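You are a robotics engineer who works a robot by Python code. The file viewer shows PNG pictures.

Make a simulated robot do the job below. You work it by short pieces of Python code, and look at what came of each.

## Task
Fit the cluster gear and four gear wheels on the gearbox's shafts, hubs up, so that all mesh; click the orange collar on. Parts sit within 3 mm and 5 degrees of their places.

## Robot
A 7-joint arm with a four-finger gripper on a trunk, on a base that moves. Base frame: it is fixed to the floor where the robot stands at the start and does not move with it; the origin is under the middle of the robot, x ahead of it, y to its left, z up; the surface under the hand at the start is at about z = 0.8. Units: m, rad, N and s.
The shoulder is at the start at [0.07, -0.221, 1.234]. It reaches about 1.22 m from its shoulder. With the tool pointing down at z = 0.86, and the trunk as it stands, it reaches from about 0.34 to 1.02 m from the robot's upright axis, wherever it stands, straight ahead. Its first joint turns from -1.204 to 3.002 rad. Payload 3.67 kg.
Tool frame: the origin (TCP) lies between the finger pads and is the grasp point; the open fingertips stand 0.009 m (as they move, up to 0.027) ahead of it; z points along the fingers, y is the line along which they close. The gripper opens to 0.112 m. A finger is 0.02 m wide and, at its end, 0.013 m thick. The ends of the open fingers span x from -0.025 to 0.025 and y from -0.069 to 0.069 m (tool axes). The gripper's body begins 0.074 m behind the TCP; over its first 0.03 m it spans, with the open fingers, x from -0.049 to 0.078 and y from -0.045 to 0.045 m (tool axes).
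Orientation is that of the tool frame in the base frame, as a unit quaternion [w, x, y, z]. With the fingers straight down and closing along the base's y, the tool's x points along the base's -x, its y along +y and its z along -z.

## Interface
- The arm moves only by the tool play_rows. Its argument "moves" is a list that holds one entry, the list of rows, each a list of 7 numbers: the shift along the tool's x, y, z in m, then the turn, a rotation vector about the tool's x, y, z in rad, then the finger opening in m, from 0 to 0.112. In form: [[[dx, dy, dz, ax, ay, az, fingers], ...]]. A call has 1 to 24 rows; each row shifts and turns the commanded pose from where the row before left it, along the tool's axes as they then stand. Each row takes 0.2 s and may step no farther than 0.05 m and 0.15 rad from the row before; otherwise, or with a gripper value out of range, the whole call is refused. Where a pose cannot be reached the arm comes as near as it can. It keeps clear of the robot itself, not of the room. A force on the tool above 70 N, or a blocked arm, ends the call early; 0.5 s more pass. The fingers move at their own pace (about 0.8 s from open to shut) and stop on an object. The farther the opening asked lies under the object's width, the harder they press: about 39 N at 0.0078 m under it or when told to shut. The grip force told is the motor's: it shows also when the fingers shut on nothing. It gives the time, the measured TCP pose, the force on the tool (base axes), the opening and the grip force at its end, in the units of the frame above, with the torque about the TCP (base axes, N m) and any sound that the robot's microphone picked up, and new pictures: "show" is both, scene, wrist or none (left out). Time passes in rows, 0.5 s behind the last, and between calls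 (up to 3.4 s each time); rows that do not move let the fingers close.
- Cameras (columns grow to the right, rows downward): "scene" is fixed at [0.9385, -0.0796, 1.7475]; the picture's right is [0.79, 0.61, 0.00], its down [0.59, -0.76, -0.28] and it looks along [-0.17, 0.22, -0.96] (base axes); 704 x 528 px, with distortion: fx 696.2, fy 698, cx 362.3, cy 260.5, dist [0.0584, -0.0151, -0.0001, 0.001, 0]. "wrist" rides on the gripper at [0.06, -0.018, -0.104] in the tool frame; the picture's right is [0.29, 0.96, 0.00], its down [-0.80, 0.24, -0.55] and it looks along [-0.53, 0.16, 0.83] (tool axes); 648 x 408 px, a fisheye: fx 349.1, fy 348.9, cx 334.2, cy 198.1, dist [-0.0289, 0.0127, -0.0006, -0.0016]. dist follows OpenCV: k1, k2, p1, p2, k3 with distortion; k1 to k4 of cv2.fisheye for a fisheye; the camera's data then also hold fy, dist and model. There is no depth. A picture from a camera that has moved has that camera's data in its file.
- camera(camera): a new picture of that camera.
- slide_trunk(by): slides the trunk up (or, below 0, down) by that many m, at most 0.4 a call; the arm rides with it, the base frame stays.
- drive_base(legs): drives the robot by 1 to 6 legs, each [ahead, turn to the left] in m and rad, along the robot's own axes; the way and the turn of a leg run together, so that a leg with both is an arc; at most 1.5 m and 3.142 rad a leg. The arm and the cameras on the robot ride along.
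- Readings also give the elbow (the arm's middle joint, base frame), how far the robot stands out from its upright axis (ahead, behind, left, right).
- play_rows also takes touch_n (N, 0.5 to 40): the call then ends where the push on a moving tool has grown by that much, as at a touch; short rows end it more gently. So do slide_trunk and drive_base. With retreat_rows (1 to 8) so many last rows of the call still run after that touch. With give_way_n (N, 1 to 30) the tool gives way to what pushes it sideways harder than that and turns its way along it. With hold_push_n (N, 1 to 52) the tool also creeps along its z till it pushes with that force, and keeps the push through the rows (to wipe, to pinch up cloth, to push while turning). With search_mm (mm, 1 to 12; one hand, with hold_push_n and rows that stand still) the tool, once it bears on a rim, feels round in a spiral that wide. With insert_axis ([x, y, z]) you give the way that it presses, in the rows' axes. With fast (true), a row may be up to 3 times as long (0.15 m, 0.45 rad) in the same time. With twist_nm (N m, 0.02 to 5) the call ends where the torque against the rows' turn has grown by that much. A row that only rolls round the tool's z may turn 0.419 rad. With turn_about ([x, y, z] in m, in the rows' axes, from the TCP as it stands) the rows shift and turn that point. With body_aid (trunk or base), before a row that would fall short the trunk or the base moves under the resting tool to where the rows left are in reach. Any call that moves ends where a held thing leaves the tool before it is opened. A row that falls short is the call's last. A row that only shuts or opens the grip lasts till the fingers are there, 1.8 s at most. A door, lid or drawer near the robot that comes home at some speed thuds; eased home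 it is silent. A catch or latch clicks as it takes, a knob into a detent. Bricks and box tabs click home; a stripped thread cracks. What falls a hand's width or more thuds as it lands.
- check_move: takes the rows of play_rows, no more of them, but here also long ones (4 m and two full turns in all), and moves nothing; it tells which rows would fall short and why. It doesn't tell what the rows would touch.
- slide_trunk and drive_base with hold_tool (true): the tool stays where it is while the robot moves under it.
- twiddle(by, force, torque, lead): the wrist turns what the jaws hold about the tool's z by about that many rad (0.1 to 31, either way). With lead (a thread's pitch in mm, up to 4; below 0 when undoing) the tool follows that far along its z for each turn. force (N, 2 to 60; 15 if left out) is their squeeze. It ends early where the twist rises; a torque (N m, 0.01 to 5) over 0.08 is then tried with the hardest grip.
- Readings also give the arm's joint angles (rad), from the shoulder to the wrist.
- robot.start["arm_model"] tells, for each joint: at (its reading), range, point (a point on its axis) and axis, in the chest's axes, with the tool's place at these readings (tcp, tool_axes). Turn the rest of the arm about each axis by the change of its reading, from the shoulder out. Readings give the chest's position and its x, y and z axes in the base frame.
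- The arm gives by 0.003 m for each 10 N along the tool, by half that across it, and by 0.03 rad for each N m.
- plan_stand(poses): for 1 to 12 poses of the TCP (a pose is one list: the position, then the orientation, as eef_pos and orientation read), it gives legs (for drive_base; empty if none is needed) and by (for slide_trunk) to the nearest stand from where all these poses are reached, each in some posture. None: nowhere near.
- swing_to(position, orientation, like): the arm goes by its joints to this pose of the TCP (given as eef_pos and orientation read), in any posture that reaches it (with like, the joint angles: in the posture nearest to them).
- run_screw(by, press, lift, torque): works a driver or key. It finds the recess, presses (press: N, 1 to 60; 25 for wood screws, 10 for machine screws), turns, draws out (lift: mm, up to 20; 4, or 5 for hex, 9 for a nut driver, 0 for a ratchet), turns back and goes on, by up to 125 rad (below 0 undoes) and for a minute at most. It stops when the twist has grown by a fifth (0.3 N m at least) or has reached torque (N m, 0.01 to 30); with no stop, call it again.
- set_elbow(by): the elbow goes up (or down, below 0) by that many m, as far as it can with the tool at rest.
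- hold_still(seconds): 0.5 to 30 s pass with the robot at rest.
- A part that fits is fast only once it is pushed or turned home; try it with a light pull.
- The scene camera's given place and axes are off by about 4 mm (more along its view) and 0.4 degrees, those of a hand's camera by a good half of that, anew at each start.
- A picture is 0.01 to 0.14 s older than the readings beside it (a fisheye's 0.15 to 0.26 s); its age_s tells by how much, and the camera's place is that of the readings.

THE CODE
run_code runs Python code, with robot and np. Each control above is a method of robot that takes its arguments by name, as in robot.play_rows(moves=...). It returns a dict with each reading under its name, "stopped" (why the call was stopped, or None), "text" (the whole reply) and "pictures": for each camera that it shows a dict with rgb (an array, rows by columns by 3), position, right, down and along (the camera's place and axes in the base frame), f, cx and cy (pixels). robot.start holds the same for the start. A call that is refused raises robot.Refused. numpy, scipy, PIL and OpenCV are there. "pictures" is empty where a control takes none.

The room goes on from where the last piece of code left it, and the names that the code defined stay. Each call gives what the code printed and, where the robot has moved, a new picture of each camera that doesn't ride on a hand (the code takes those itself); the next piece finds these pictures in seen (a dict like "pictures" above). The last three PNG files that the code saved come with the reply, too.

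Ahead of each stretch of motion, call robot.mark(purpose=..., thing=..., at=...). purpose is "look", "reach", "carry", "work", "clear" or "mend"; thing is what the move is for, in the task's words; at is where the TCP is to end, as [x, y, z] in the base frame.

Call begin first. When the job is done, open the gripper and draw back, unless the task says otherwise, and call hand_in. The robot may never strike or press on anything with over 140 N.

Request:
begin()

```text
The code runs in /workdir/runs/start0.
t: 0.0
eef_pos: [0.6201, 0.1396, 1.1042]
orientation: [0.0, 0.0, 1.0, 0.0]
contact_force: [-0.1, 0.9, 0.4]
ft_torque: [0.03, 0.02, 0.01]
width: 0.1118
gripper_force: 0.0
joint angles: [2.213, 0.169, 1.042, 1.84, 2.15, 1.089, -1.791]
elbow: [0.4954, -0.278, 1.5314]
trunk travel left (down, up): [-0.682, 0.158]
robot x, y, heading: [0.0011, 0.0041, -0.001]
stands out: [0.674, 0.28, 0.3, 0.36]
chest position: [-0.0002, 0.0002, 1.2338]
chest axes: [[1.0, 0.0, -0.0002], [0.0, 1.0, 0.0002], [0.0002, -0.0002, 1.0]]
at 0 s; pictures: scene
```

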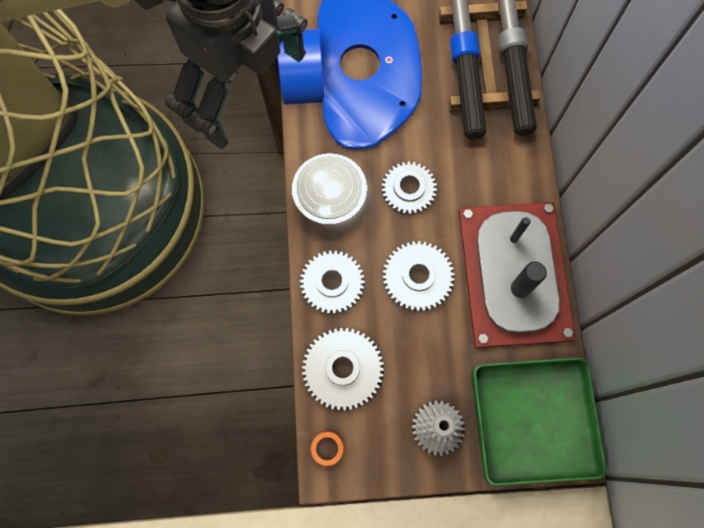

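```python
from PIL import Image
import cv2
s=robot.start
print(s.keys())
for k,v in s.items():
    if k not in('pictures',): print(k,v)
print({k:(v if k!='rgb' else v.shape) for k,v in s['pictures']['scene'].items()})
sc=s['pictures']['scene']
im=Image.fromarray(sc['rgb'])
im.crop((270,130,620,520)).resize((1400,1560),Image.LANCZOS).save('a.png')
w=robot.camera(camera='wrist')
print(w.keys())
wp=w['pictures']['wrist']
print({k:(v if k!='rgb' else v.shape) for k,v in wp.items()})
Image.fromarray(wp['rgb']).resize((1296,816),Image.LANCZOS).save('w.png')
```

```text
dict_keys(['stopped', 'text', 't', 'eef_pos', 'orientation', 'contact_force', 'ft_torque', 'width', 'gripper_force', 'joint angles', 'elbow', 'trunk travel left (down, up)', 'robot x, y, heading', 'stands out', 'chest position', 'chest axes', 'pictures', 'arm_model'])
stopped None
text t: 0.0
eef_pos: [0.6201, 0.1396, 1.1042]
orientation: [0.0, 0.0, 1.0, 0.0]
contact_force: [-0.1, 0.9, 0.4]
ft_torque: [0.03, 0.02, 0.01]
width: 0.1118
gripper_force: 0.0
joint angles: [2.213, 0.169, 1.042, 1.84, 2.15, 1.089, -1.791]
elbow: [0.4954, -0.278, 1.5314]
trunk travel left (down, up): [-0.682, 0.158]
robot x, y, heading: [0.0011, 0.0041, -0.001]
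stands out: [0.674, 0.28, 0.3, 0.36]
chest position: [-0.0002, 0.0002, 1.2338]
chest axes: [[1.0, 0.0, -0.0002], [0.0, 1.0, 0.0002], [0.0002, -0.0002, 1.0]]
t 0.0
eef_pos [0.6201, 0.1396, 1.1042]
orientation [0.0, 0.0, 1.0, 0.0]
contact_force [-0.1, 0.9, 0.4]
ft_torque [0.03, 0.02, 0.01]
width 0.1118
gripper_force 0.0
joint angles [2.213, 0.169, 1.042, 1.84, 2.15, 1.089, -1.791]
elbow [0.4954, -0.278, 1.5314]
trunk travel left (down, up) [-0.682, 0.158]
robot x, y, heading [0.0011, 0.0041, -0.001]
stands out [0.674, 0.28, 0.3, 0.36]
chest position [-0.0002, 0.0002, 1.2338]
chest axes [[1.0, 0.0, -0.0002], [0.0, 1.0, 0.0002], [0.0002, -0.0002, 1.0]]
arm_model {'at': [2.2136, 0.16877, 1.04266, 1.84028, 2.15025, 1.08996, -1.79053], 'range': [[-1.15192, 2.96706], [-0.40143, 2.56563], [-2.56563, 2.56563], [0.03491, 2.51327], [-2.86234, 2.86234], [-2.00713, 2.00713], [-3.00197, 3.00197]], 'point': [[0.0698, -0.1359, 0.0001], [0.0698, -0.2213, 0.0001], [0.1928, -0.2474, 0.0923], [0.4953, -0.2774, 0.2959], [0.5569, -0.1421, 0.2427], [0.6199, 0.1403, 0.0917], [0.6199, 0.1403, 0.0367]], 'axis': [[0.0, -1.0, 0.0002], [0.5996, -0.0001, -0.8003], [0.7889, -0.1679, 0.5911], [-0.4501, 0.497, 0.7419], [0.1932, 0.8653, -0.4624], [-0.976, 0.2179, 0.0], [0.0, 0.0001, -1.0]], 'slides': [False, False, False, False, False, False, False], 'tcp': [0.6199, 0.1403, -0.1298], 'tool_axes': [[-1.0, -0.0001, 0.0], [-0.0001, 1.0, 0.0001], [0.0, 0.0001, -1.0]]}
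{'position': array([ 0.9385, -0.0796,  1.7475]), 'right': array([0.7935, 0.6086, 0.    ]), 'down': array([ 0.5851, -0.7628, -0.2753]), 'along': array([-0.1675,  0.2184, -0.9614]), 'f': 696.2, 'cx': 362.3, 'cy': 260.5, 'fy': 698.0, 'dist': array([ 0.0584, -0.0151, -0.0001,  0.001 ,  0.    ]), 'model': 'radial', 'age_s': 0.068, 'rgb': (528, 704, 3)}
dict_keys(['stopped', 'text', 'taken', 'pictures'])
{'position': array([0.5605, 0.1223, 1.2074]), 'right': array([-0.2883,  0.9576, -0.0019]), 'down': array([0.797 , 0.241 , 0.5539]), 'along': array([ 0.5308,  0.1582, -0.8326]), 'f': 349.1, 'cx': 334.2, 'cy': 198.1, 'fy': 348.9, 'dist': array([-0.0289,  0.0127, -0.0006, -0.0016]), 'model': 'fisheye', 'age_s': 0.202, 'rgb': (408, 648, 3)}
at 0 s; pictures: a.png, w.png
```

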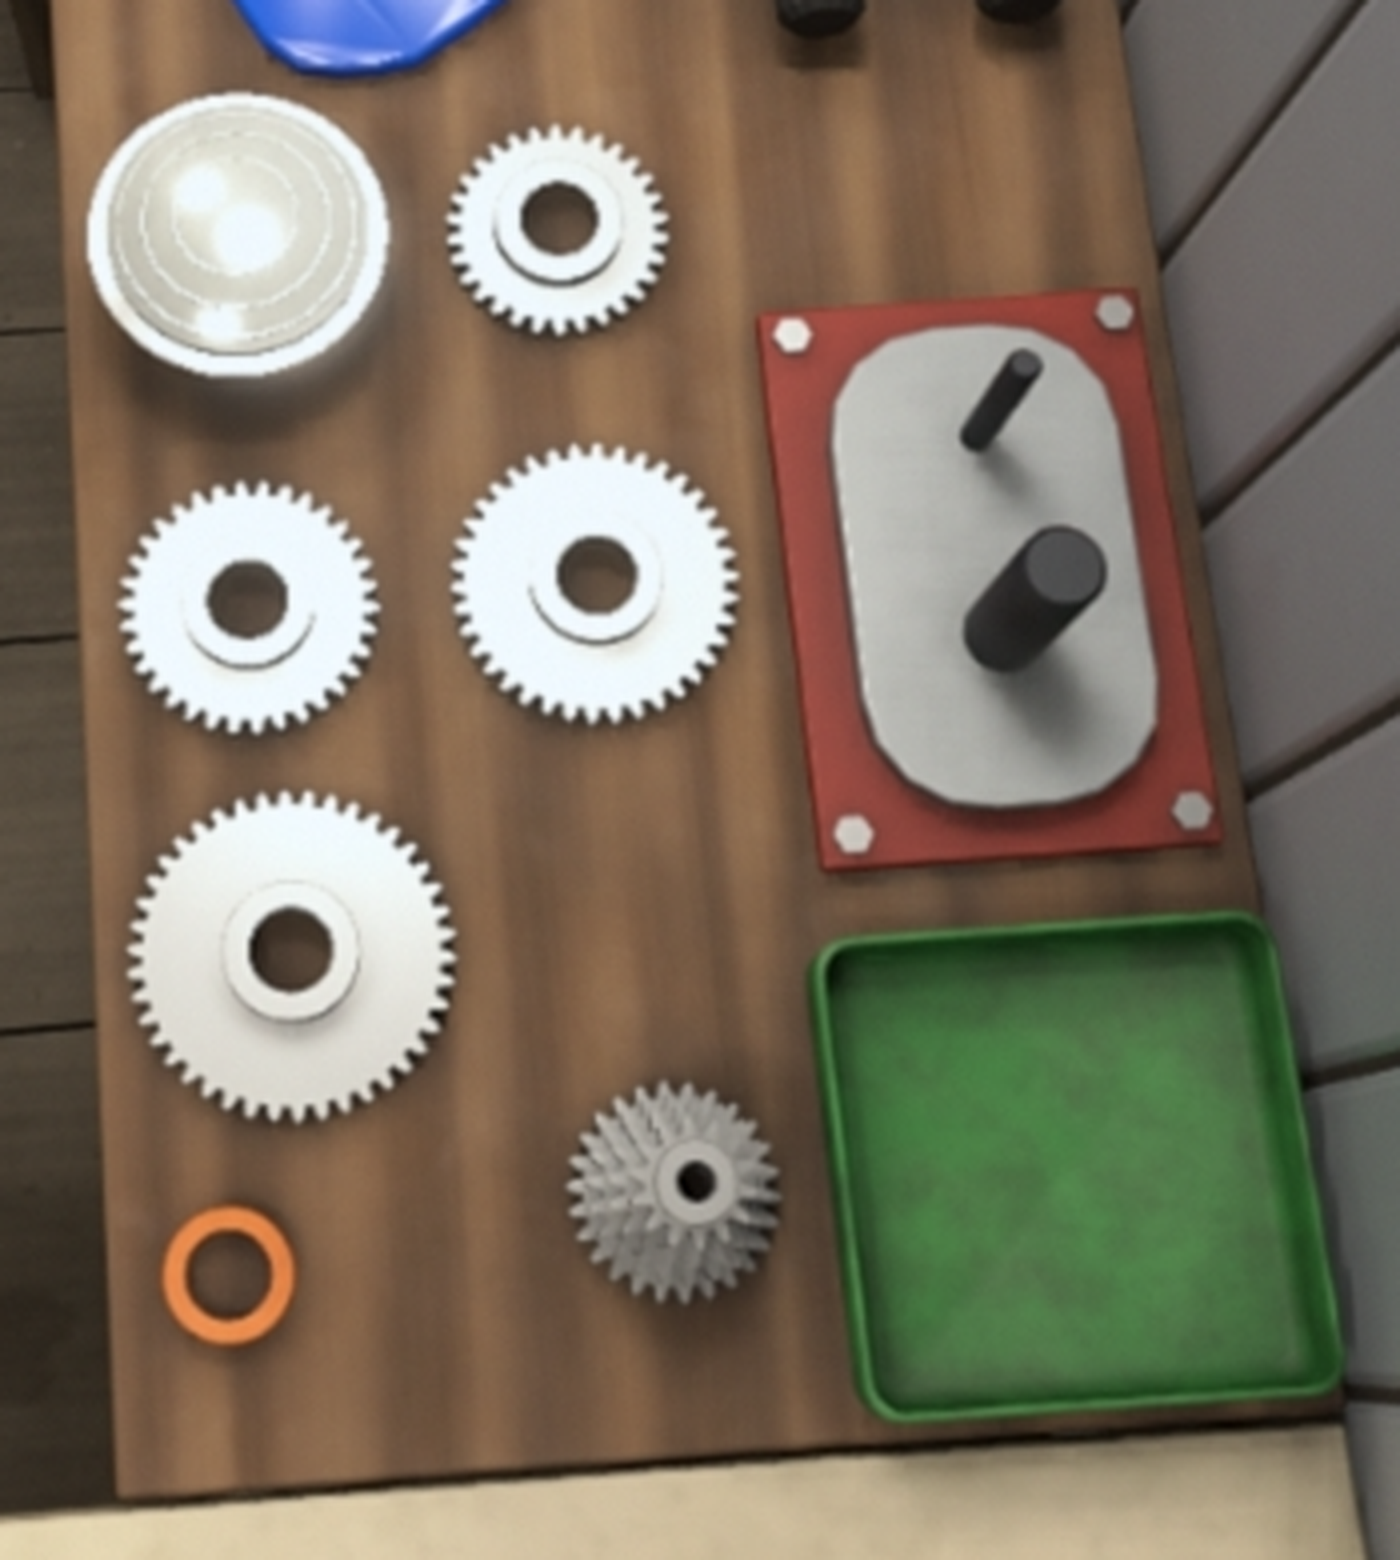

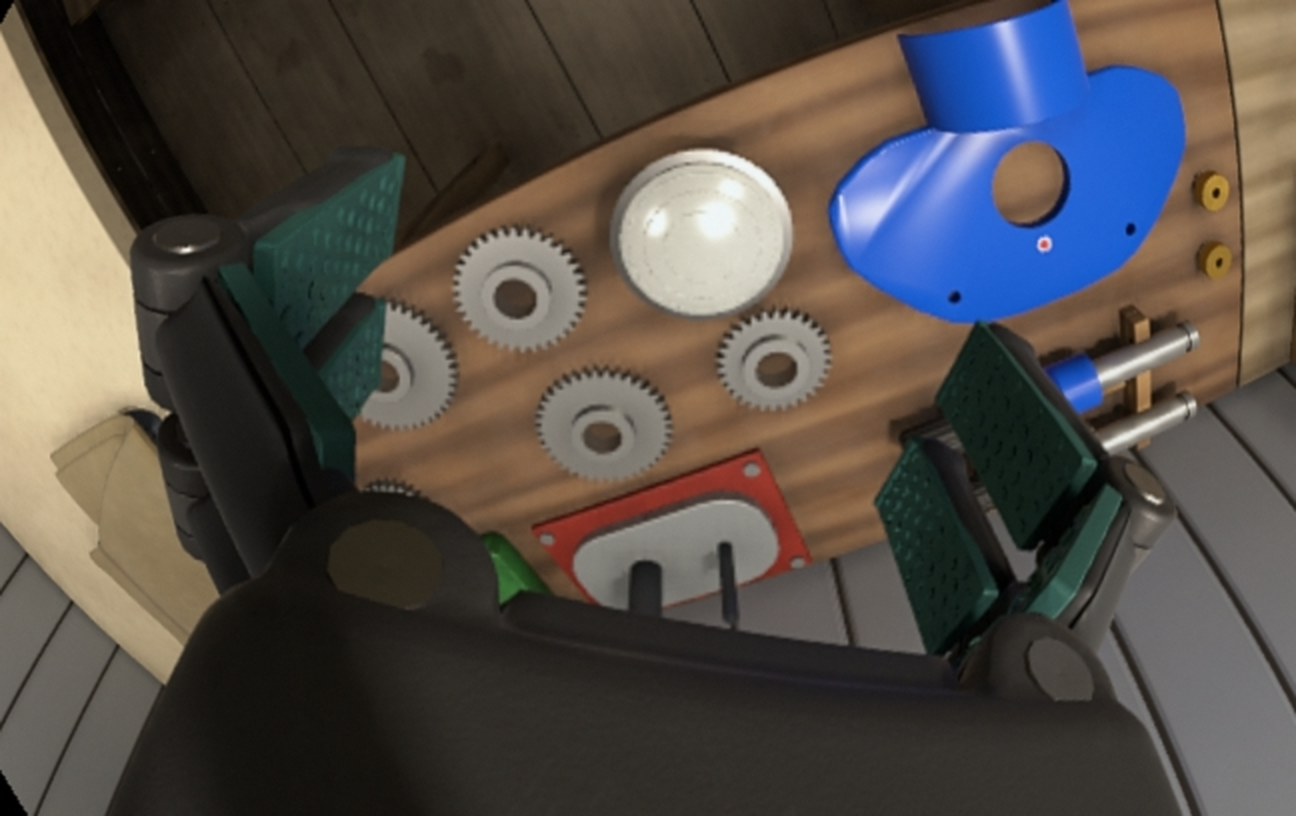

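```python
from scipy.spatial.transform import Rotation as Rot
from scipy.optimize import least_squares
def K(c): return np.array([[c['f'],0,c['cx']],[0,c['fy'],c['cy']],[0,0,1.]])
def Rc(c):
    R=np.array([c['right'],c['down'],c['along']],float)
    u,_,vt=np.linalg.svd(R); return u@vt
def ray(c,uv):
    uv=np.array(uv,float).reshape(-1,1,2)
    if c['model']=='fisheye': n=cv2.fisheye.undistortPoints(uv,K(c),np.array(c['dist'],float))
    else: n=cv2.undistortPoints(uv,K(c),np.array(c['dist'],float))
    n=n.reshape(-1,2); d=np.c_[n,np.ones(len(n))]@Rc(c)
    return d/np.linalg.norm(d,axis=1)[:,None]
def proj(c,P):
    P=np.array(P,float).reshape(-1,3); q=(P-c['position'])@Rc(c).T
    if c['model']=='fisheye':
        r=np.hypot(q[:,0],q[:,1])+1e-12; th=np.arctan2(r,q[:,2]); k=c['dist']
        td=th*(1+k[0]*th**2+k[1]*th**4+k[2]*th**6+k[3]*th**8)
        return np.c_[c['f']*td*q[:,0]/r+c['cx'],c['fy']*td*q[:,1]/r+c['cy']]
    return cv2.projectPoints(q,np.zeros(3),np.zeros(3),K(c),np.array(c['dist'],float))[0].reshape(-1,2)
def onz(c,uv,z):
    d=ray(c,uv); t=(z-c['position'][2])/d[:,2]; return c['position']+d*t[:,None]
def tri(obs):
    A=np.zeros((3,3));b=np.zeros(3)
    for c,uv in obs:
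        d=ray(c,uv)[0];M=np.eye(3)-np.outer(d,d);A+=M;b+=M@c['position']
    p=np.linalg.solve(A,b)
    return p,[np.round(proj(c,p)[0]-uv,1) for c,uv in obs]
def crop(c,box,k,name=None):
    a=c['rgb'] if isinstance(c,dict) else c
    im=Image.fromarray(a).crop(box).resize(((box[2]-box[0])*k,(box[3]-box[1])*k),Image.BICUBIC)
    if name: im.save(name)
    return im
np.set_printoptions(precision=4,suppress=True,linewidth=150)
sc0=sc; wp0=wp
S=lambda x,y:(270+(x+.5)/4-.5,130+(y+.5)/4-.5)
W=lambda x,y:((x+.5)/2-.5,(y+.5)/2-.5)
for n,a,b in [('g1',S(559,217),W(776,369)),('g2',S(247,598),W(516,297)),('g3',S(597,574),W(602,436)),('b1',S(792,334),W(752,470)),('b2',S(853,833),W(547,540)),('b3',S(1114,311),W(798,563)),('c1',S(757,314),W(760,449)),('c2',S(823,869),W(532,526)),('bowl',S(238,235),W(702,234))]:
    print(n,tri([(sc,a),(wp,b)]))
for n,a in [('g4',S(290,949)),('col',S(229,1274)),('clb',S(673,1192)),('clt',S(696,1181)),('s1b',S(976,437)),('s1t',S(1024,365)),('s2b',S(1002,633)),('s2t',S(1066,565))]:
    print(n,[onz(sc,a,z)[0] for z in(0.8,0.82,0.86,0.9)])
```

```text
g1 (array([0.7627, 0.2567, 0.8278]), [array([-1.1,  1.4]), array([1.7, 0.8])])
g2 (array([0.7605, 0.0835, 0.8256]), [array([ 0.2, -0.1]), array([-0.2, -0.2])])
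g3 (array([0.8499, 0.1618, 0.824 ]), [array([-0.7,  0.7]), array([0.9, 0.5])])
b1 (array([0.8525, 0.2746, 0.8189]), [array([-0.9,  1.3]), array([1.4, 0.6])])
b2 (array([0.9704, 0.1437, 0.8172]), [array([-0.6,  0.5]), array([0.6, 0.3])])
b3 (array([0.9377, 0.35  , 0.8175]), [array([-1.1,  1.9]), array([1.6, 0.7])])
c1 (array([0.8376, 0.2759, 0.8119]), [array([-0.9,  1.3]), array([1.4, 0.7])])
c2 (array([0.9696, 0.1297, 0.8065]), [array([-0.7,  0.7]), array([0.7, 0.4])])
bowl (array([0.6824, 0.1779, 0.8488]), [array([-0.5,  0.4]), array([0.7, 0.4])])
g4 [array([0.8427, 0.0004, 0.8   ]), array([ 0.8447, -0.0013,  0.82  ]), array([ 0.8488, -0.0047,  0.86  ]), array([ 0.8528, -0.0081,  0.9   ])]
col [array([ 0.8917, -0.0949,  0.8   ]), array([ 0.8927, -0.0945,  0.82  ]), array([ 0.8946, -0.0939,  0.86  ]), array([ 0.8966, -0.0933,  0.9   ])]
clb [array([0.9918, 0.0148, 0.8   ]), array([0.9906, 0.0128, 0.82  ]), array([0.9884, 0.0088, 0.86  ]), array([0.9861, 0.0048, 0.9   ])]
clt [array([0.9957, 0.0222, 0.8   ]), array([0.9945, 0.0201, 0.82  ]), array([0.9921, 0.0158, 0.86  ]), array([0.9897, 0.0115, 0.9   ])]
s1b [array([0.9249, 0.2921, 0.8   ]), array([0.9252, 0.2843, 0.82  ]), array([0.9257, 0.2686, 0.86  ]), array([0.9263, 0.2529, 0.9   ])]
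s1t [array([0.9233, 0.3249, 0.8   ]), array([0.9236, 0.3163, 0.82  ]), array([0.9242, 0.2993, 0.86  ]), array([0.9249, 0.2822, 0.9   ])]
s2b [array([0.9722, 0.2382, 0.8   ]), array([0.9715, 0.2315, 0.82  ]), array([0.9701, 0.2181, 0.86  ]), array([0.9686, 0.2047, 0.9   ])]
s2t [array([0.9762, 0.2722, 0.8   ]), array([0.9754, 0.2647, 0.82  ]), array([0.9738, 0.2499, 0.86  ]), array([0.9722, 0.235 , 0.9   ])]
at 0 s; pictures: none, as the robot has not moved
```

```python
def ortho(c,x0,x1,y0,y1,z,res):
    # image: up = +x, left = +y
    xs=np.arange(x1,x0,-res); ys=np.arange(y1,y0,-res)
    X,Y=np.meshgrid(xs,ys,indexing='ij')
    uv=proj(c,np.c_[X.ravel(),Y.ravel(),np.full(X.size,z)]).astype(np.float32).reshape(X.shape+(2,))
    return cv2.remap(c['rgb'],uv[...,0],uv[...,1],cv2.INTER_CUBIC)
o=ortho(sc,0.0,1.4,-0.6,0.8,0.803,0.00125).copy()
for v in np.arange(0,1.41,0.1):
    r=int((1.4-v)/0.00125); cv2.line(o,(0,r),(1120,r),(0,255,255),1); cv2.putText(o,'%.1f'%v,(2,r-2),0,0.5,(255,255,0))
for v in np.arange(-0.6,0.81,0.1):
    r=int((0.8-v)/0.00125); cv2.line(o,(r,0),(r,1120),(0,255,255),1); cv2.putText(o,'%.1f'%v,(r+2,12),0,0.5,(255,255,0))
Image.fromarray(o).save('a.png')
print(onz(sc,[(284,160),(298,503),(605,485),(530,10),(0,517)],0.803))
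a=robot.camera(camera='scene')['pictures']['scene']
print(np.abs(a['rgb'].astype(int)-sc['rgb']).mean())
crop(sc,(0,0,704,528),2,'b.png')
crop(sc,(400,390,480,470),12,'c.png')
```

```text
[[ 0.5894  0.1865  0.803 ]
 [ 0.9041 -0.1696  0.803 ]
 [ 1.2008  0.0875  0.803 ]
 [ 0.7348  0.614   0.803 ]
 [ 0.6162 -0.4069  0.803 ]]
0.7991787548783288
at 0 s; pictures: a.png, b.png, c.png
```

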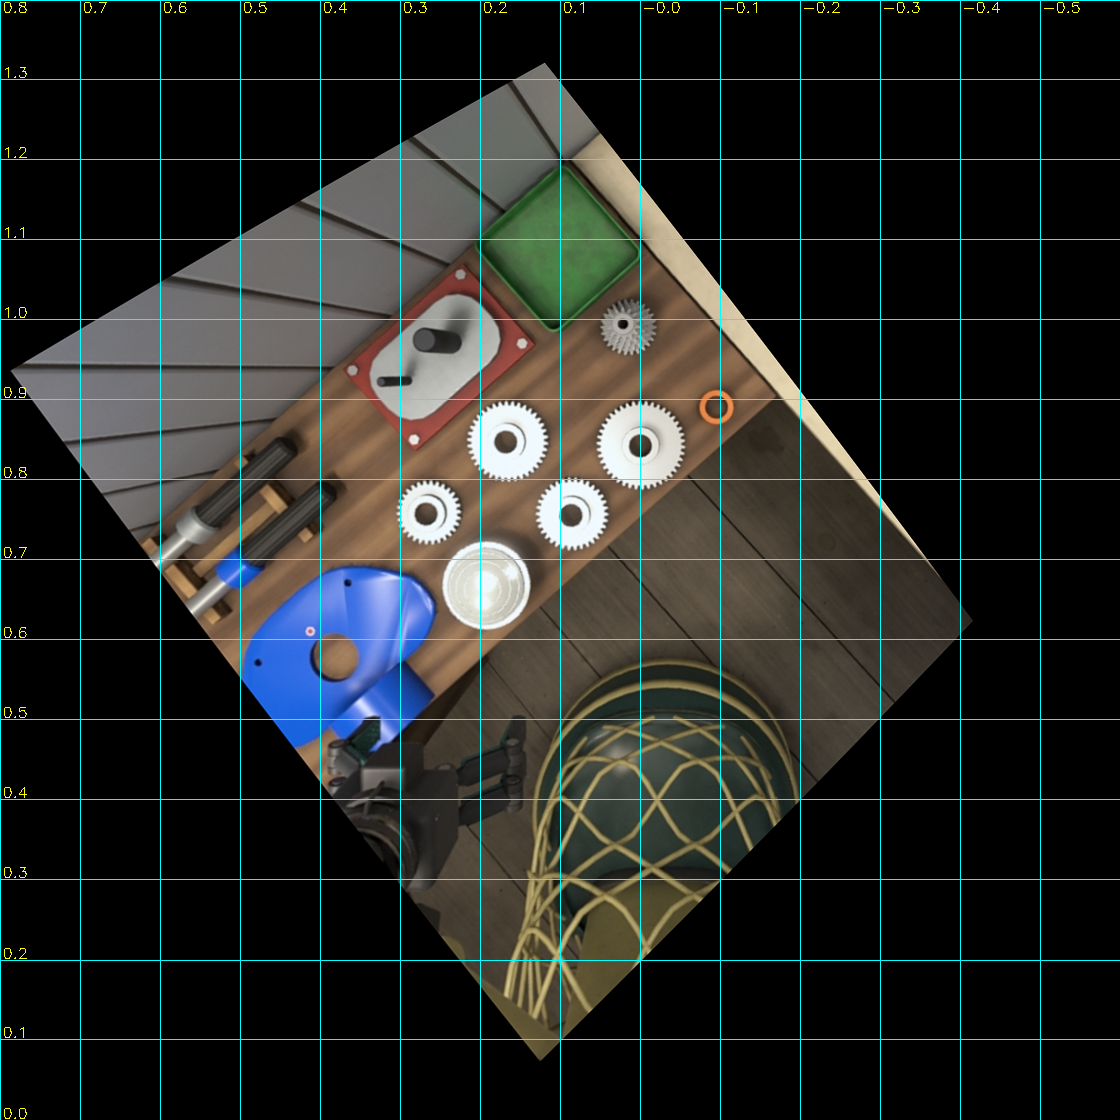

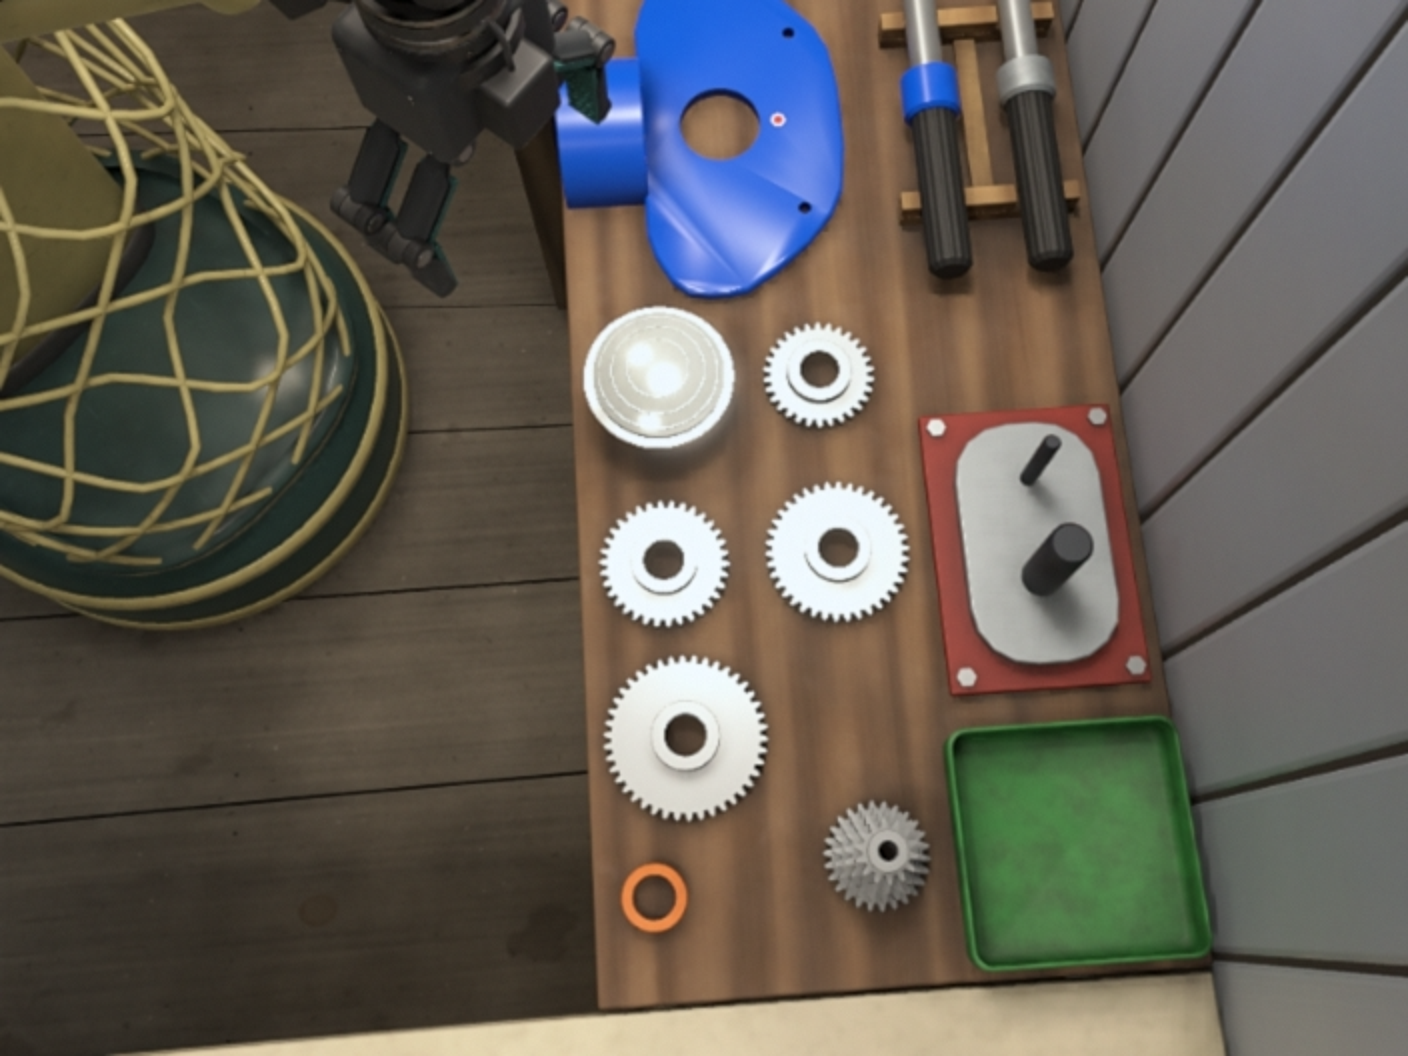

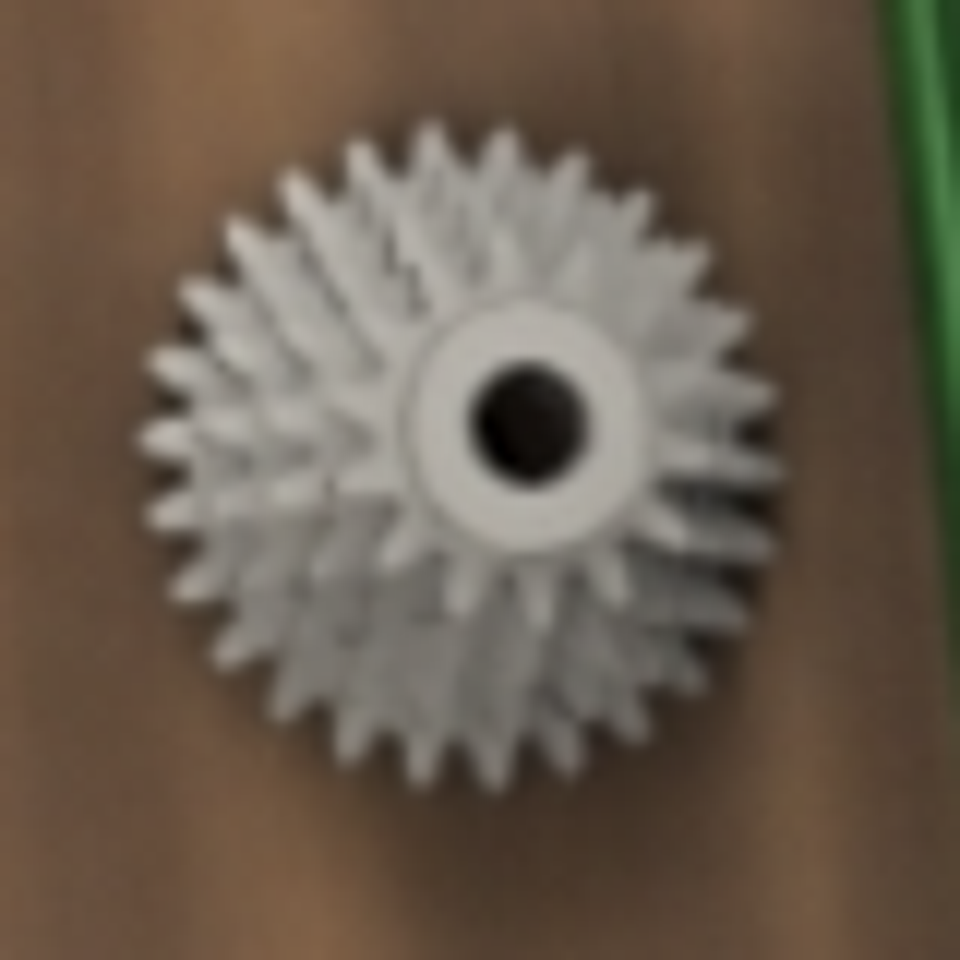

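```python
def Rtool(psi):
    c,s_=np.cos(psi),np.sin(psi)
    return np.array([[-c,-s_,0],[-s_,c,0],[0,0,-1.]])
def quat(R):
    q=Rot.from_matrix(R).as_quat(); return [q[3],q[0],q[1],q[2]]
def Rq(q): return Rot.from_quat([q[1],q[2],q[3],q[0]]).as_matrix()
psiB=np.radians(-48.5)
poses=[list(p)+quat(Rtool(psiB)) for p in [(0.991,0.013,0.88),(0.925,0.284,1.02),(0.972,0.232,0.84),(0.972,0.232,1.02),(0.892,-0.095,0.825),(0.76,0.257,0.83),(0.76,0.083,0.83)]]
print(robot.plan_stand(poses=[[float(x) for x in p] for p in poses]))
print(robot.check_move(moves=[[[-0.33,-0.08,0.08,0,0,0.846,0.07]]]))
# average of scene pictures
def avg(cam,n=6):
    ps=[robot.camera(camera=cam)['pictures'][cam] for i in range(n)]
    c=dict(ps[-1]); c['f32']=np.mean([p['rgb'].astype(np.float32) for p in ps],0); c['rgb']=np.clip(c['f32']+.5,0,255).astype(np.uint8); return c
sc0=avg('scene'); wp0=avg('wrist')
crop(sc0,(0,440,704,528),2,'a.png')
crop(sc0,(455,195,585,355),9,'b.png')
crop(wp0,(170,100,430,320),6,'c.png')
g=sc0['f32'].mean(2)
for x in (80,120,160,200,240,280,320,360,400,440,480,560,590):
    col=g[470:527,x]; d=np.diff(col); i=np.argmax(d); ii=i+0.5+ (d[i-1]-d[i+1])/(2*(d[i-1]-2*d[i]+d[i+1])) if 0<i<len(d)-1 else i
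    print(x,470+ii,onz(sc0,(x,470+ii),0.803)[0],onz(sc0,(x,470+ii),0.1)[0])
```

```text
{'stopped': None, 'text': 'legs: [[0.0, 0.321], [0.2372, 0.0], [0.0, -0.321]]\nby: 0.0', 'legs': [[0.0, 0.321], [0.2372, 0.0], [0.0, -0.321]], 'by': 0.0, 'pictures': {}}
{'stopped': None, 'text': 'every row is in reach', 'every row is in reach': '', 'pictures': {}}
80 524.7547172307968 [ 0.702  -0.3542  0.803 ] [ 0.5259 -0.5585  0.1   ]
120 521.7393714636564 [ 0.7394 -0.3218  0.803 ] [ 0.5911 -0.5021  0.1   ]
160 519.2195510864258 [ 0.7774 -0.2896  0.803 ] [ 0.6574 -0.4459  0.1   ]
200 515.2566133141518 [ 0.8144 -0.2558  0.803 ] [ 0.7221 -0.387   0.1   ]
240 511.5805555060506 [ 0.8519 -0.2221  0.803 ] [ 0.7874 -0.3281  0.1   ]
280 509.2107084393501 [ 0.8905 -0.1892  0.803 ] [ 0.8548 -0.2708  0.1   ]
320 505.99646630883217 [ 0.9286 -0.1554  0.803 ] [ 0.9212 -0.2118  0.1   ]
360 502.58022129535675 [ 0.9666 -0.1212  0.803 ] [ 0.9874 -0.1521  0.1   ]
400 499.6559714972973 [ 1.0049 -0.0872  0.803 ] [ 1.0544 -0.0929  0.1   ]
440 496.65831139683723 [ 1.0432 -0.0531  0.803 ] [ 1.1212 -0.0334  0.1   ]
480 493.61224469542503 [ 1.0814 -0.0189  0.803 ] [1.1878 0.0263 0.1   ]
560 488.6949806660414 [1.1584 0.0486 0.803 ] [1.322 0.144 0.1  ]
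590 487.0637897849083 [1.1872 0.0736 0.803 ] [1.3724 0.1877 0.1   ]
at 0 s; pictures: scene, a.png, b.png, c.png
```

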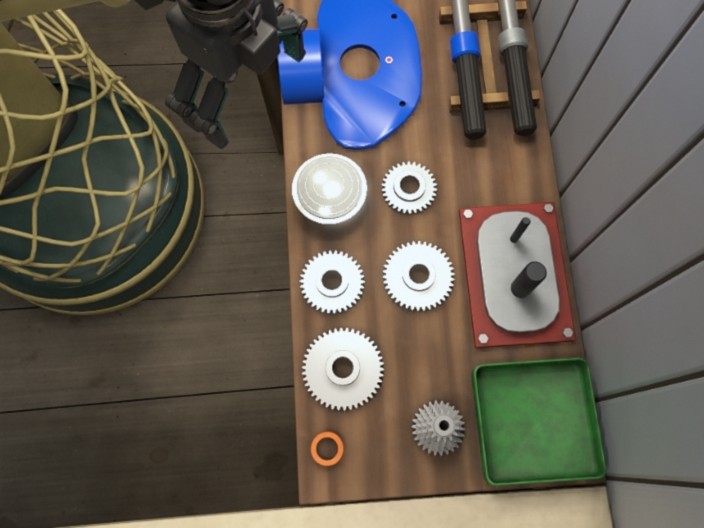

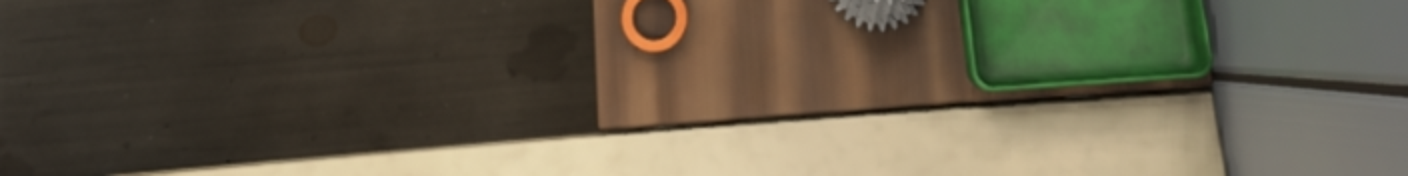

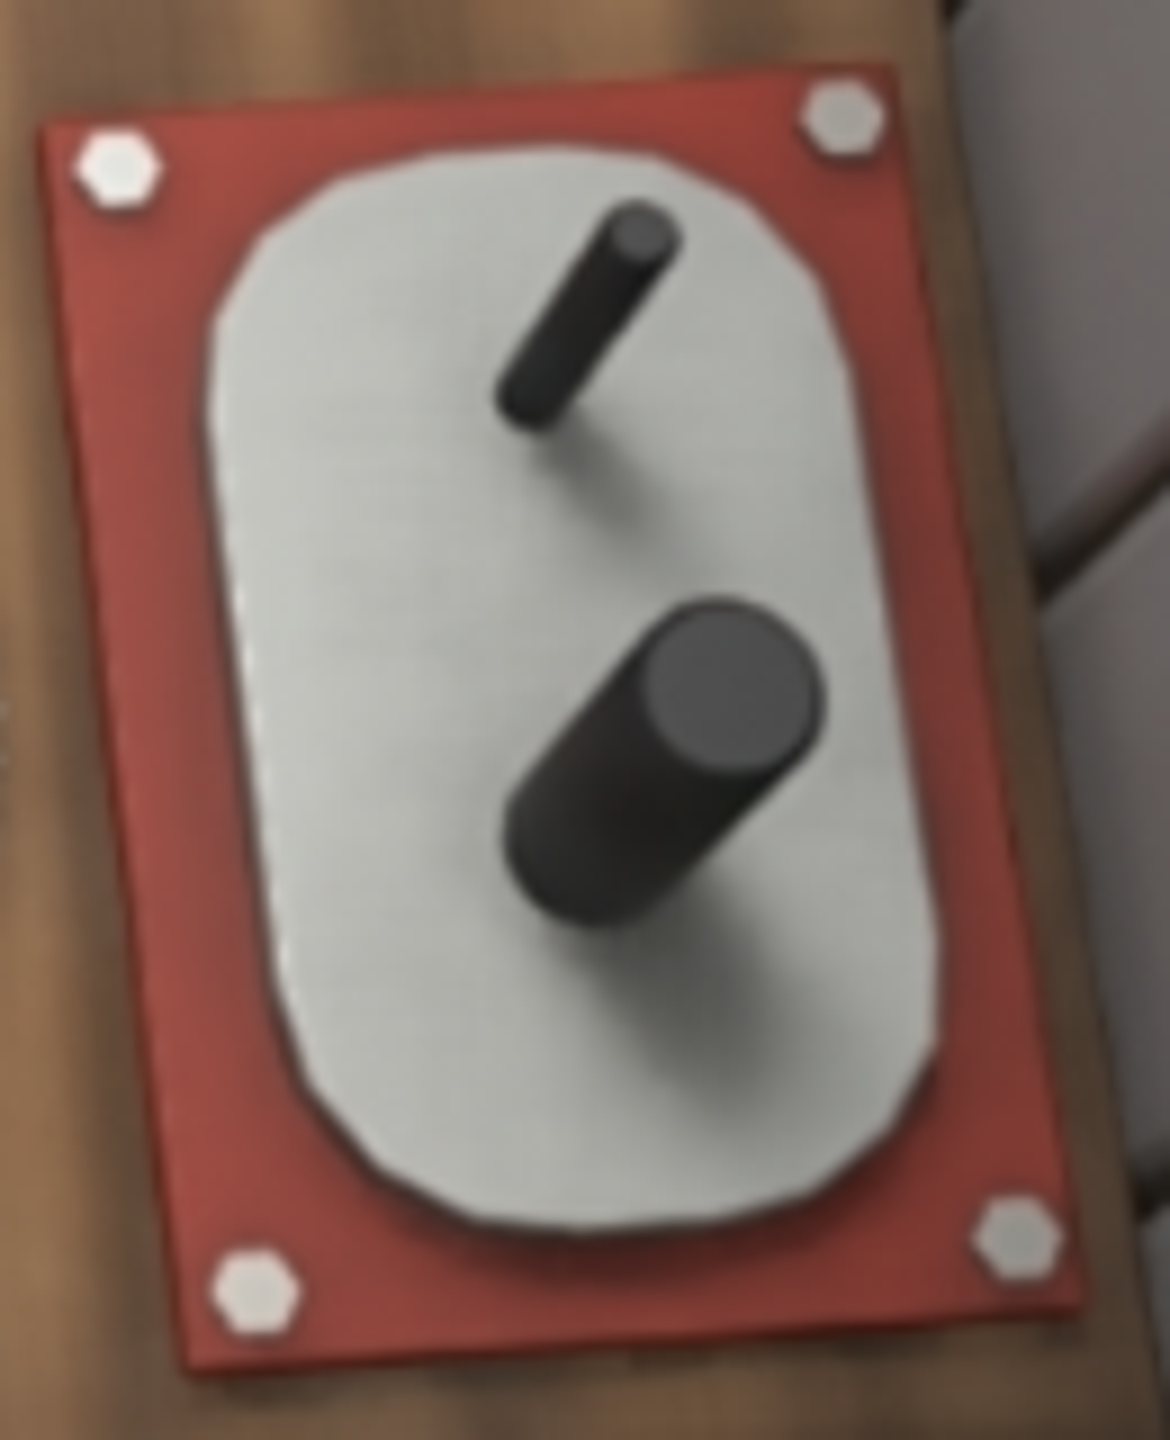

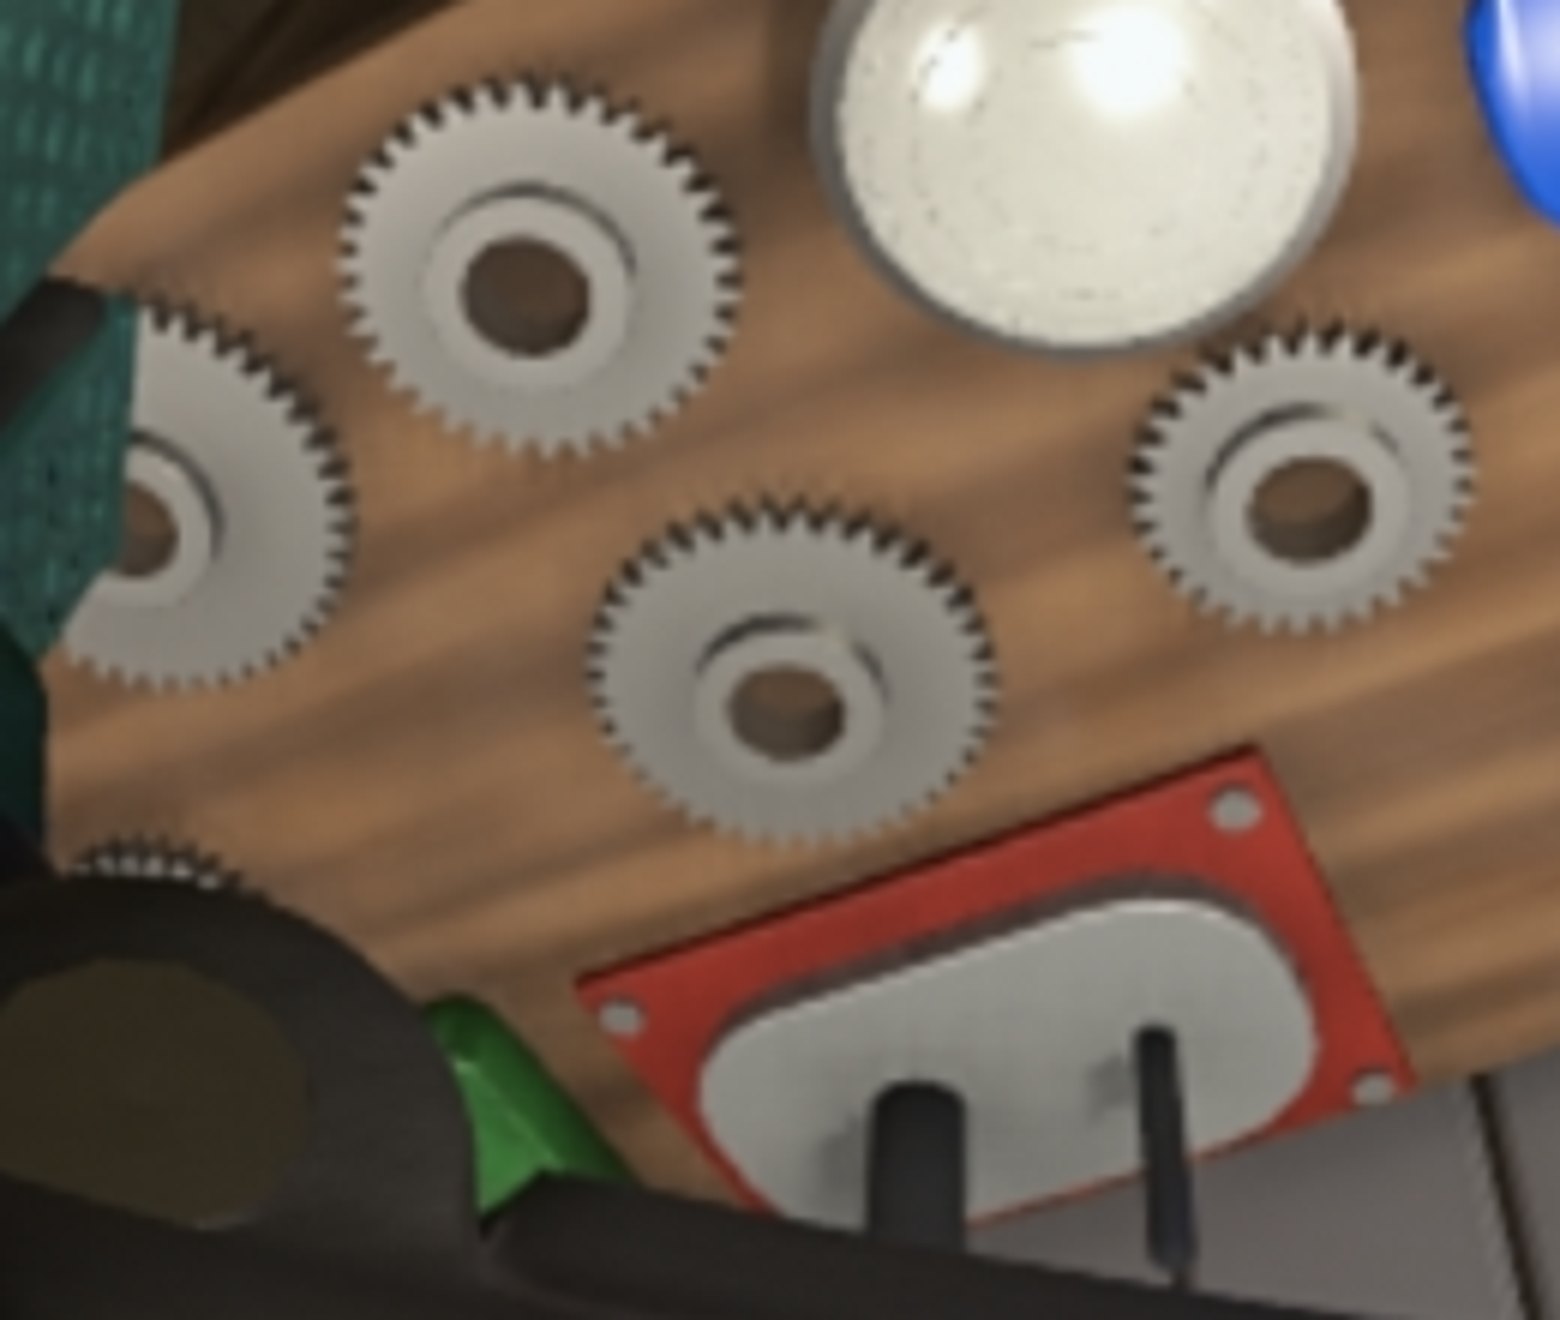

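```python
an=np.radians(41.5); N=np.array([np.cos(an),np.sin(an),0]); U=np.array([np.sin(an),-np.cos(an),0])
def un(p): p=np.array(p); return np.array([p@U,p@N,p[...,2]]).T
B=lambda x,y:(455+(x+.5)/9-.5,195+(y+.5)/9-.5)
C=lambda x,y:(170+(x+.5)/6-.5,100+(y+.5)/6-.5)
print(un(onz(sc0,B(948,20),0.803)),un(onz(wp0,C(1478,1078),0.803)))
d1=ray(sc0,B(948,20))[0][:2]; d2=ray(wp0,C(1478,1078))[0][:2]; d3=ray(wp0,C(1528,1310))[0][:2]
for d in(d2,d3):
    t=np.linalg.solve(np.c_[d1,-d],(wp0['position']-sc0['position'])[:2]); print(un(np.r_[sc0['position'][:2]+t[0]*d1,0]))
for a,b in [((1120,398),(1408,60)),((1143,522),(1408,290)),((1165,655),(1408,522)),((1193,803),(1408,762))]:
    r=ray(sc0,[W(*a),W(*b)]); print(np.degrees(np.arctan2(r[:,1],r[:,0])))
o=ortho(wp0,0.0,1.6,-0.8,0.9,0.803,0.0015).copy()
for v in np.arange(0,1.61,0.1):
    r=int((1.6-v)/0.0015); cv2.line(o,(0,r),(1200,r),(0,255,255),1); cv2.putText(o,'%.1f'%v,(2,r-2),0,0.5,(255,255,0))
for v in np.arange(-0.8,0.91,0.1):
    r=int((0.9-v)/0.0015); cv2.line(o,(r,0),(r,1120),(0,255,255),1); cv2.putText(o,'%.1f'%v,(r+2,12),0,0.5,(255,255,0))
Image.fromarray(o).save('a.png')
crop(sc0,(140,0,330,160),7,'b.png')
```

```text
[[0.3366 0.9596 0.803 ]] [[0.3354 0.9566 0.803 ]]
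[0.3358 0.9603 0.    ]
[0.3361 0.9601 0.    ]
[89.4066 88.1633]
[80.147  79.3242]
[67.8708 67.1071]
[51.5119 50.5583]
at 0 s; pictures: a.png, b.png
```

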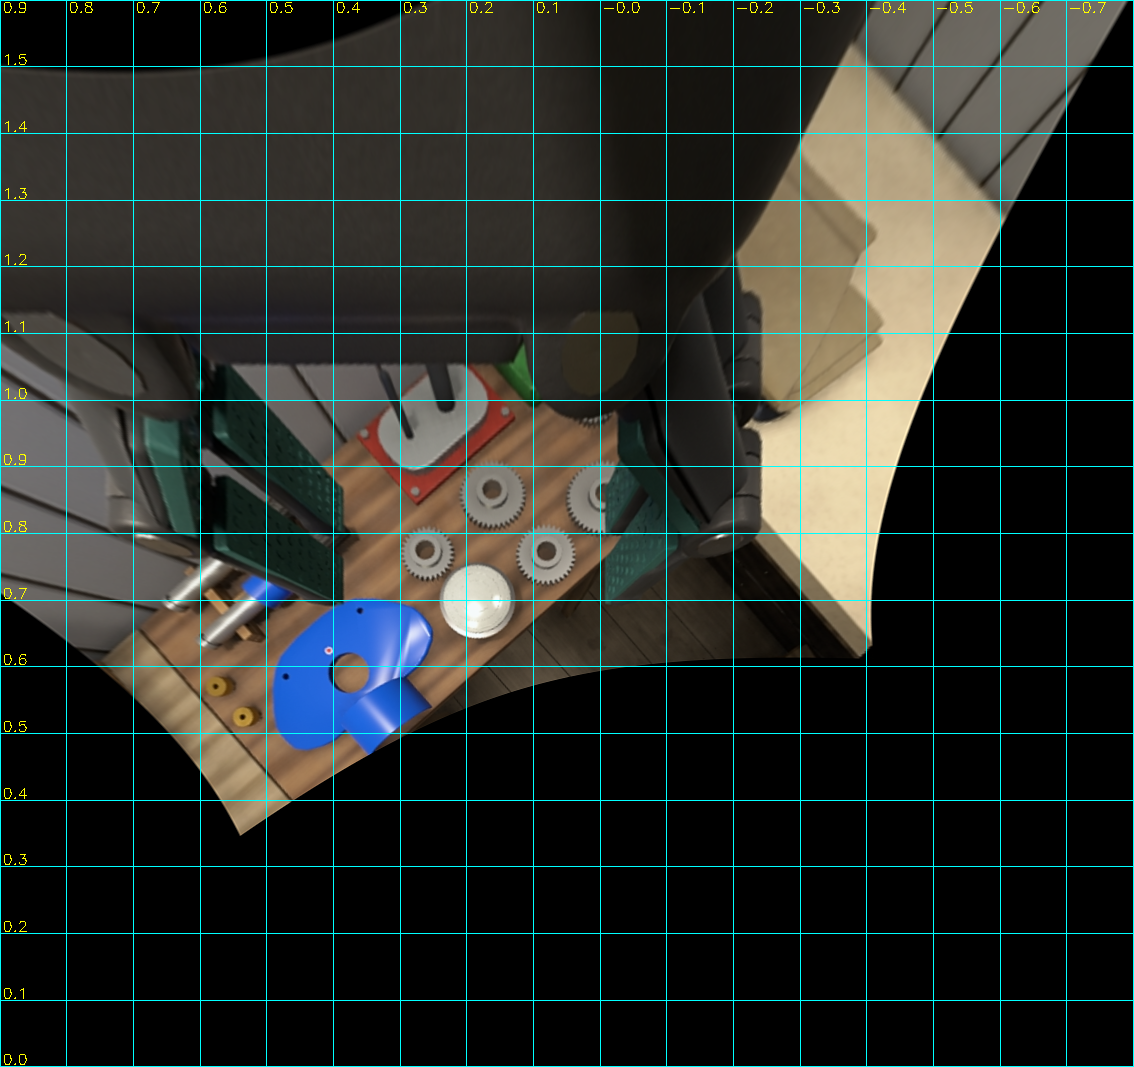

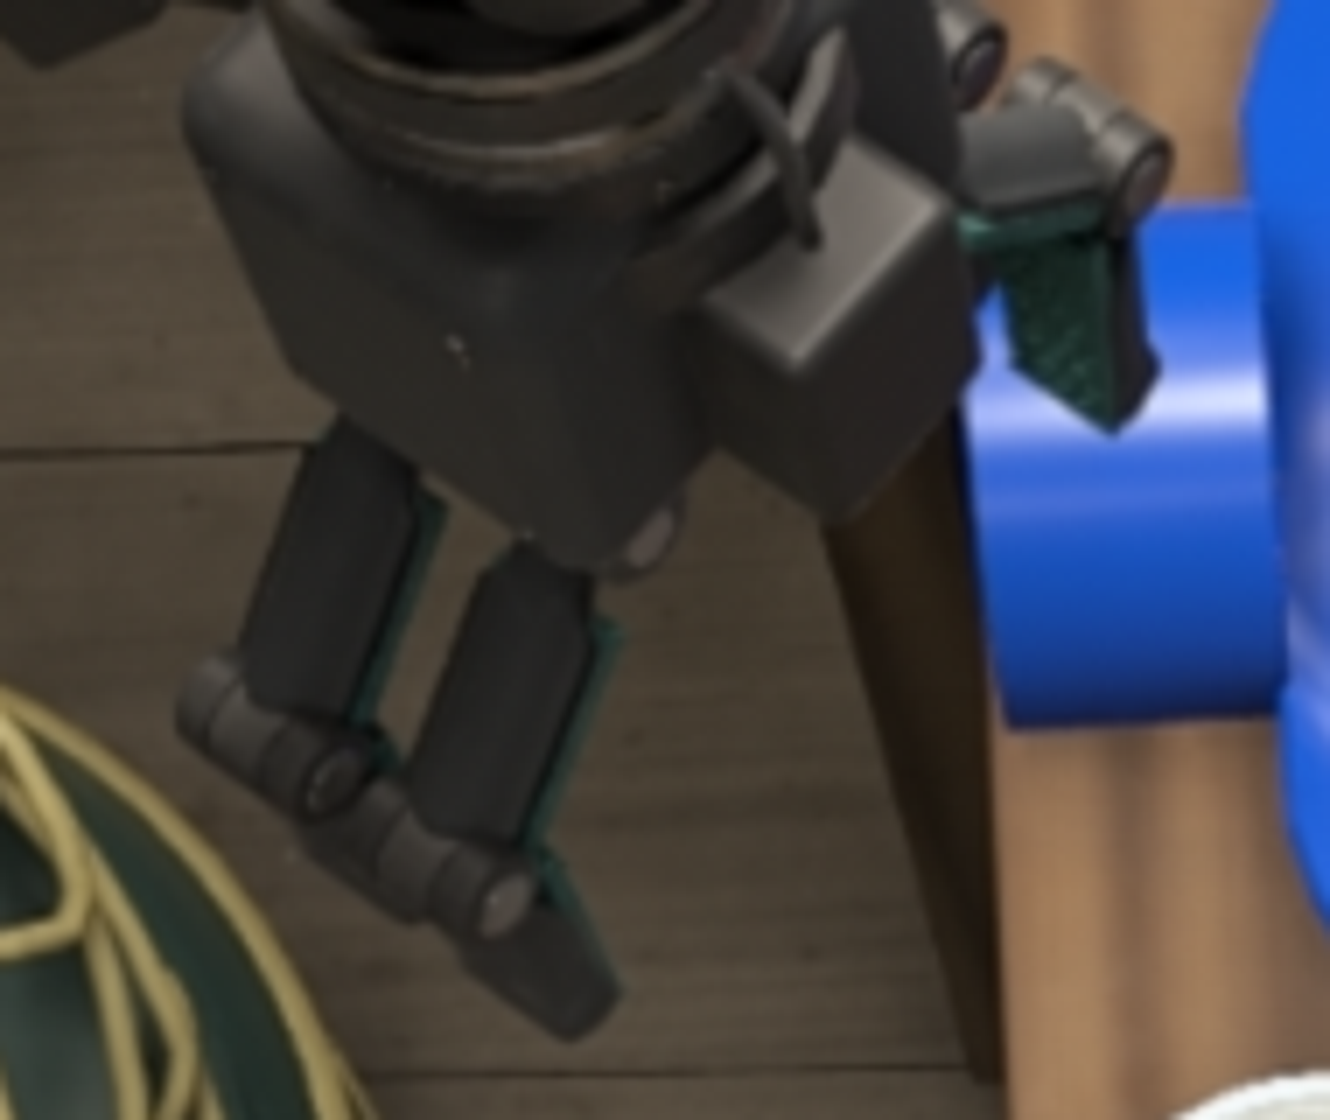

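```python
views={'v0':wp0}; wp0['r']={k:v for k,v in s.items() if k!='pictures'}
scs={'s0':sc0}
last=None
def show(r):
    global last; last=r
    R=Rq(r['orientation'])
    print('t',r['t'],'pos',r['eef_pos'],'psi %.2f'%np.degrees(np.arctan2(-R[1,0],-R[0,0])),'zaxis',R[:,2],'F',r['contact_force'],'T',r['ft_torque'],'w',r['width'],'gf',r['gripper_force'],'stop',r['stopped'])
    ex={k:v for k,v in r.items() if k not in s}
    if ex: print('   ',ex)
def snap(name,n=4):
    c=avg('wrist',n); c['r']={k:v for k,v in last.items() if k!='pictures'}; views[name]=c
    crop(c,(0,0,648,408),2,'w.png'); return c
robot.mark(purpose='reach',thing='cluster gear',at=[0.991,0.013,0.89])
r=robot.drive_base(legs=[[0.2,0.0]]); show(r); print(r['text'])
c=snap('v1'); print(c['position'],c['right'],c['along'])
```

```text
t 2.0 pos [0.8212, 0.1392, 1.1034] psi -0.00 zaxis [-0.002  0.    -1.   ] F [0.6, -0.1, -0.2] T [0.05, 0.03, 0.0] w 0.1118 gf 0.0 stop None
t: 2.0
eef_pos: [0.8212, 0.1392, 1.1034]
orientation: [-0.001, 0.0, 1.0, 0.0]
contact_force: [0.6, -0.1, -0.2]
ft_torque: [0.05, 0.03, 0.0]
width: 0.1118
gripper_force: 0.0
joint angles: [2.213, 0.169, 1.042, 1.84, 2.15, 1.091, -1.791]
elbow: [0.6922, -0.2733, 1.5322]
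trunk travel left (down, up): [-0.682, 0.158]
robot x, y, heading: [0.199, 0.0008, 0.003]
stands out: [0.676, 0.28, 0.3, 0.36]
chest position: [0.2013, 0.0006, 1.2336]
chest axes: [[1.0, -0.0014, -0.0015], [0.0014, 1.0, 0.0002], [0.0015, -0.0002, 1.0]]
[0.76   0.12   1.2065] [-0.2862  0.9582  0.0009] [ 0.5295  0.159  -0.8333]
at 2 s; pictures: scene, w.png
```

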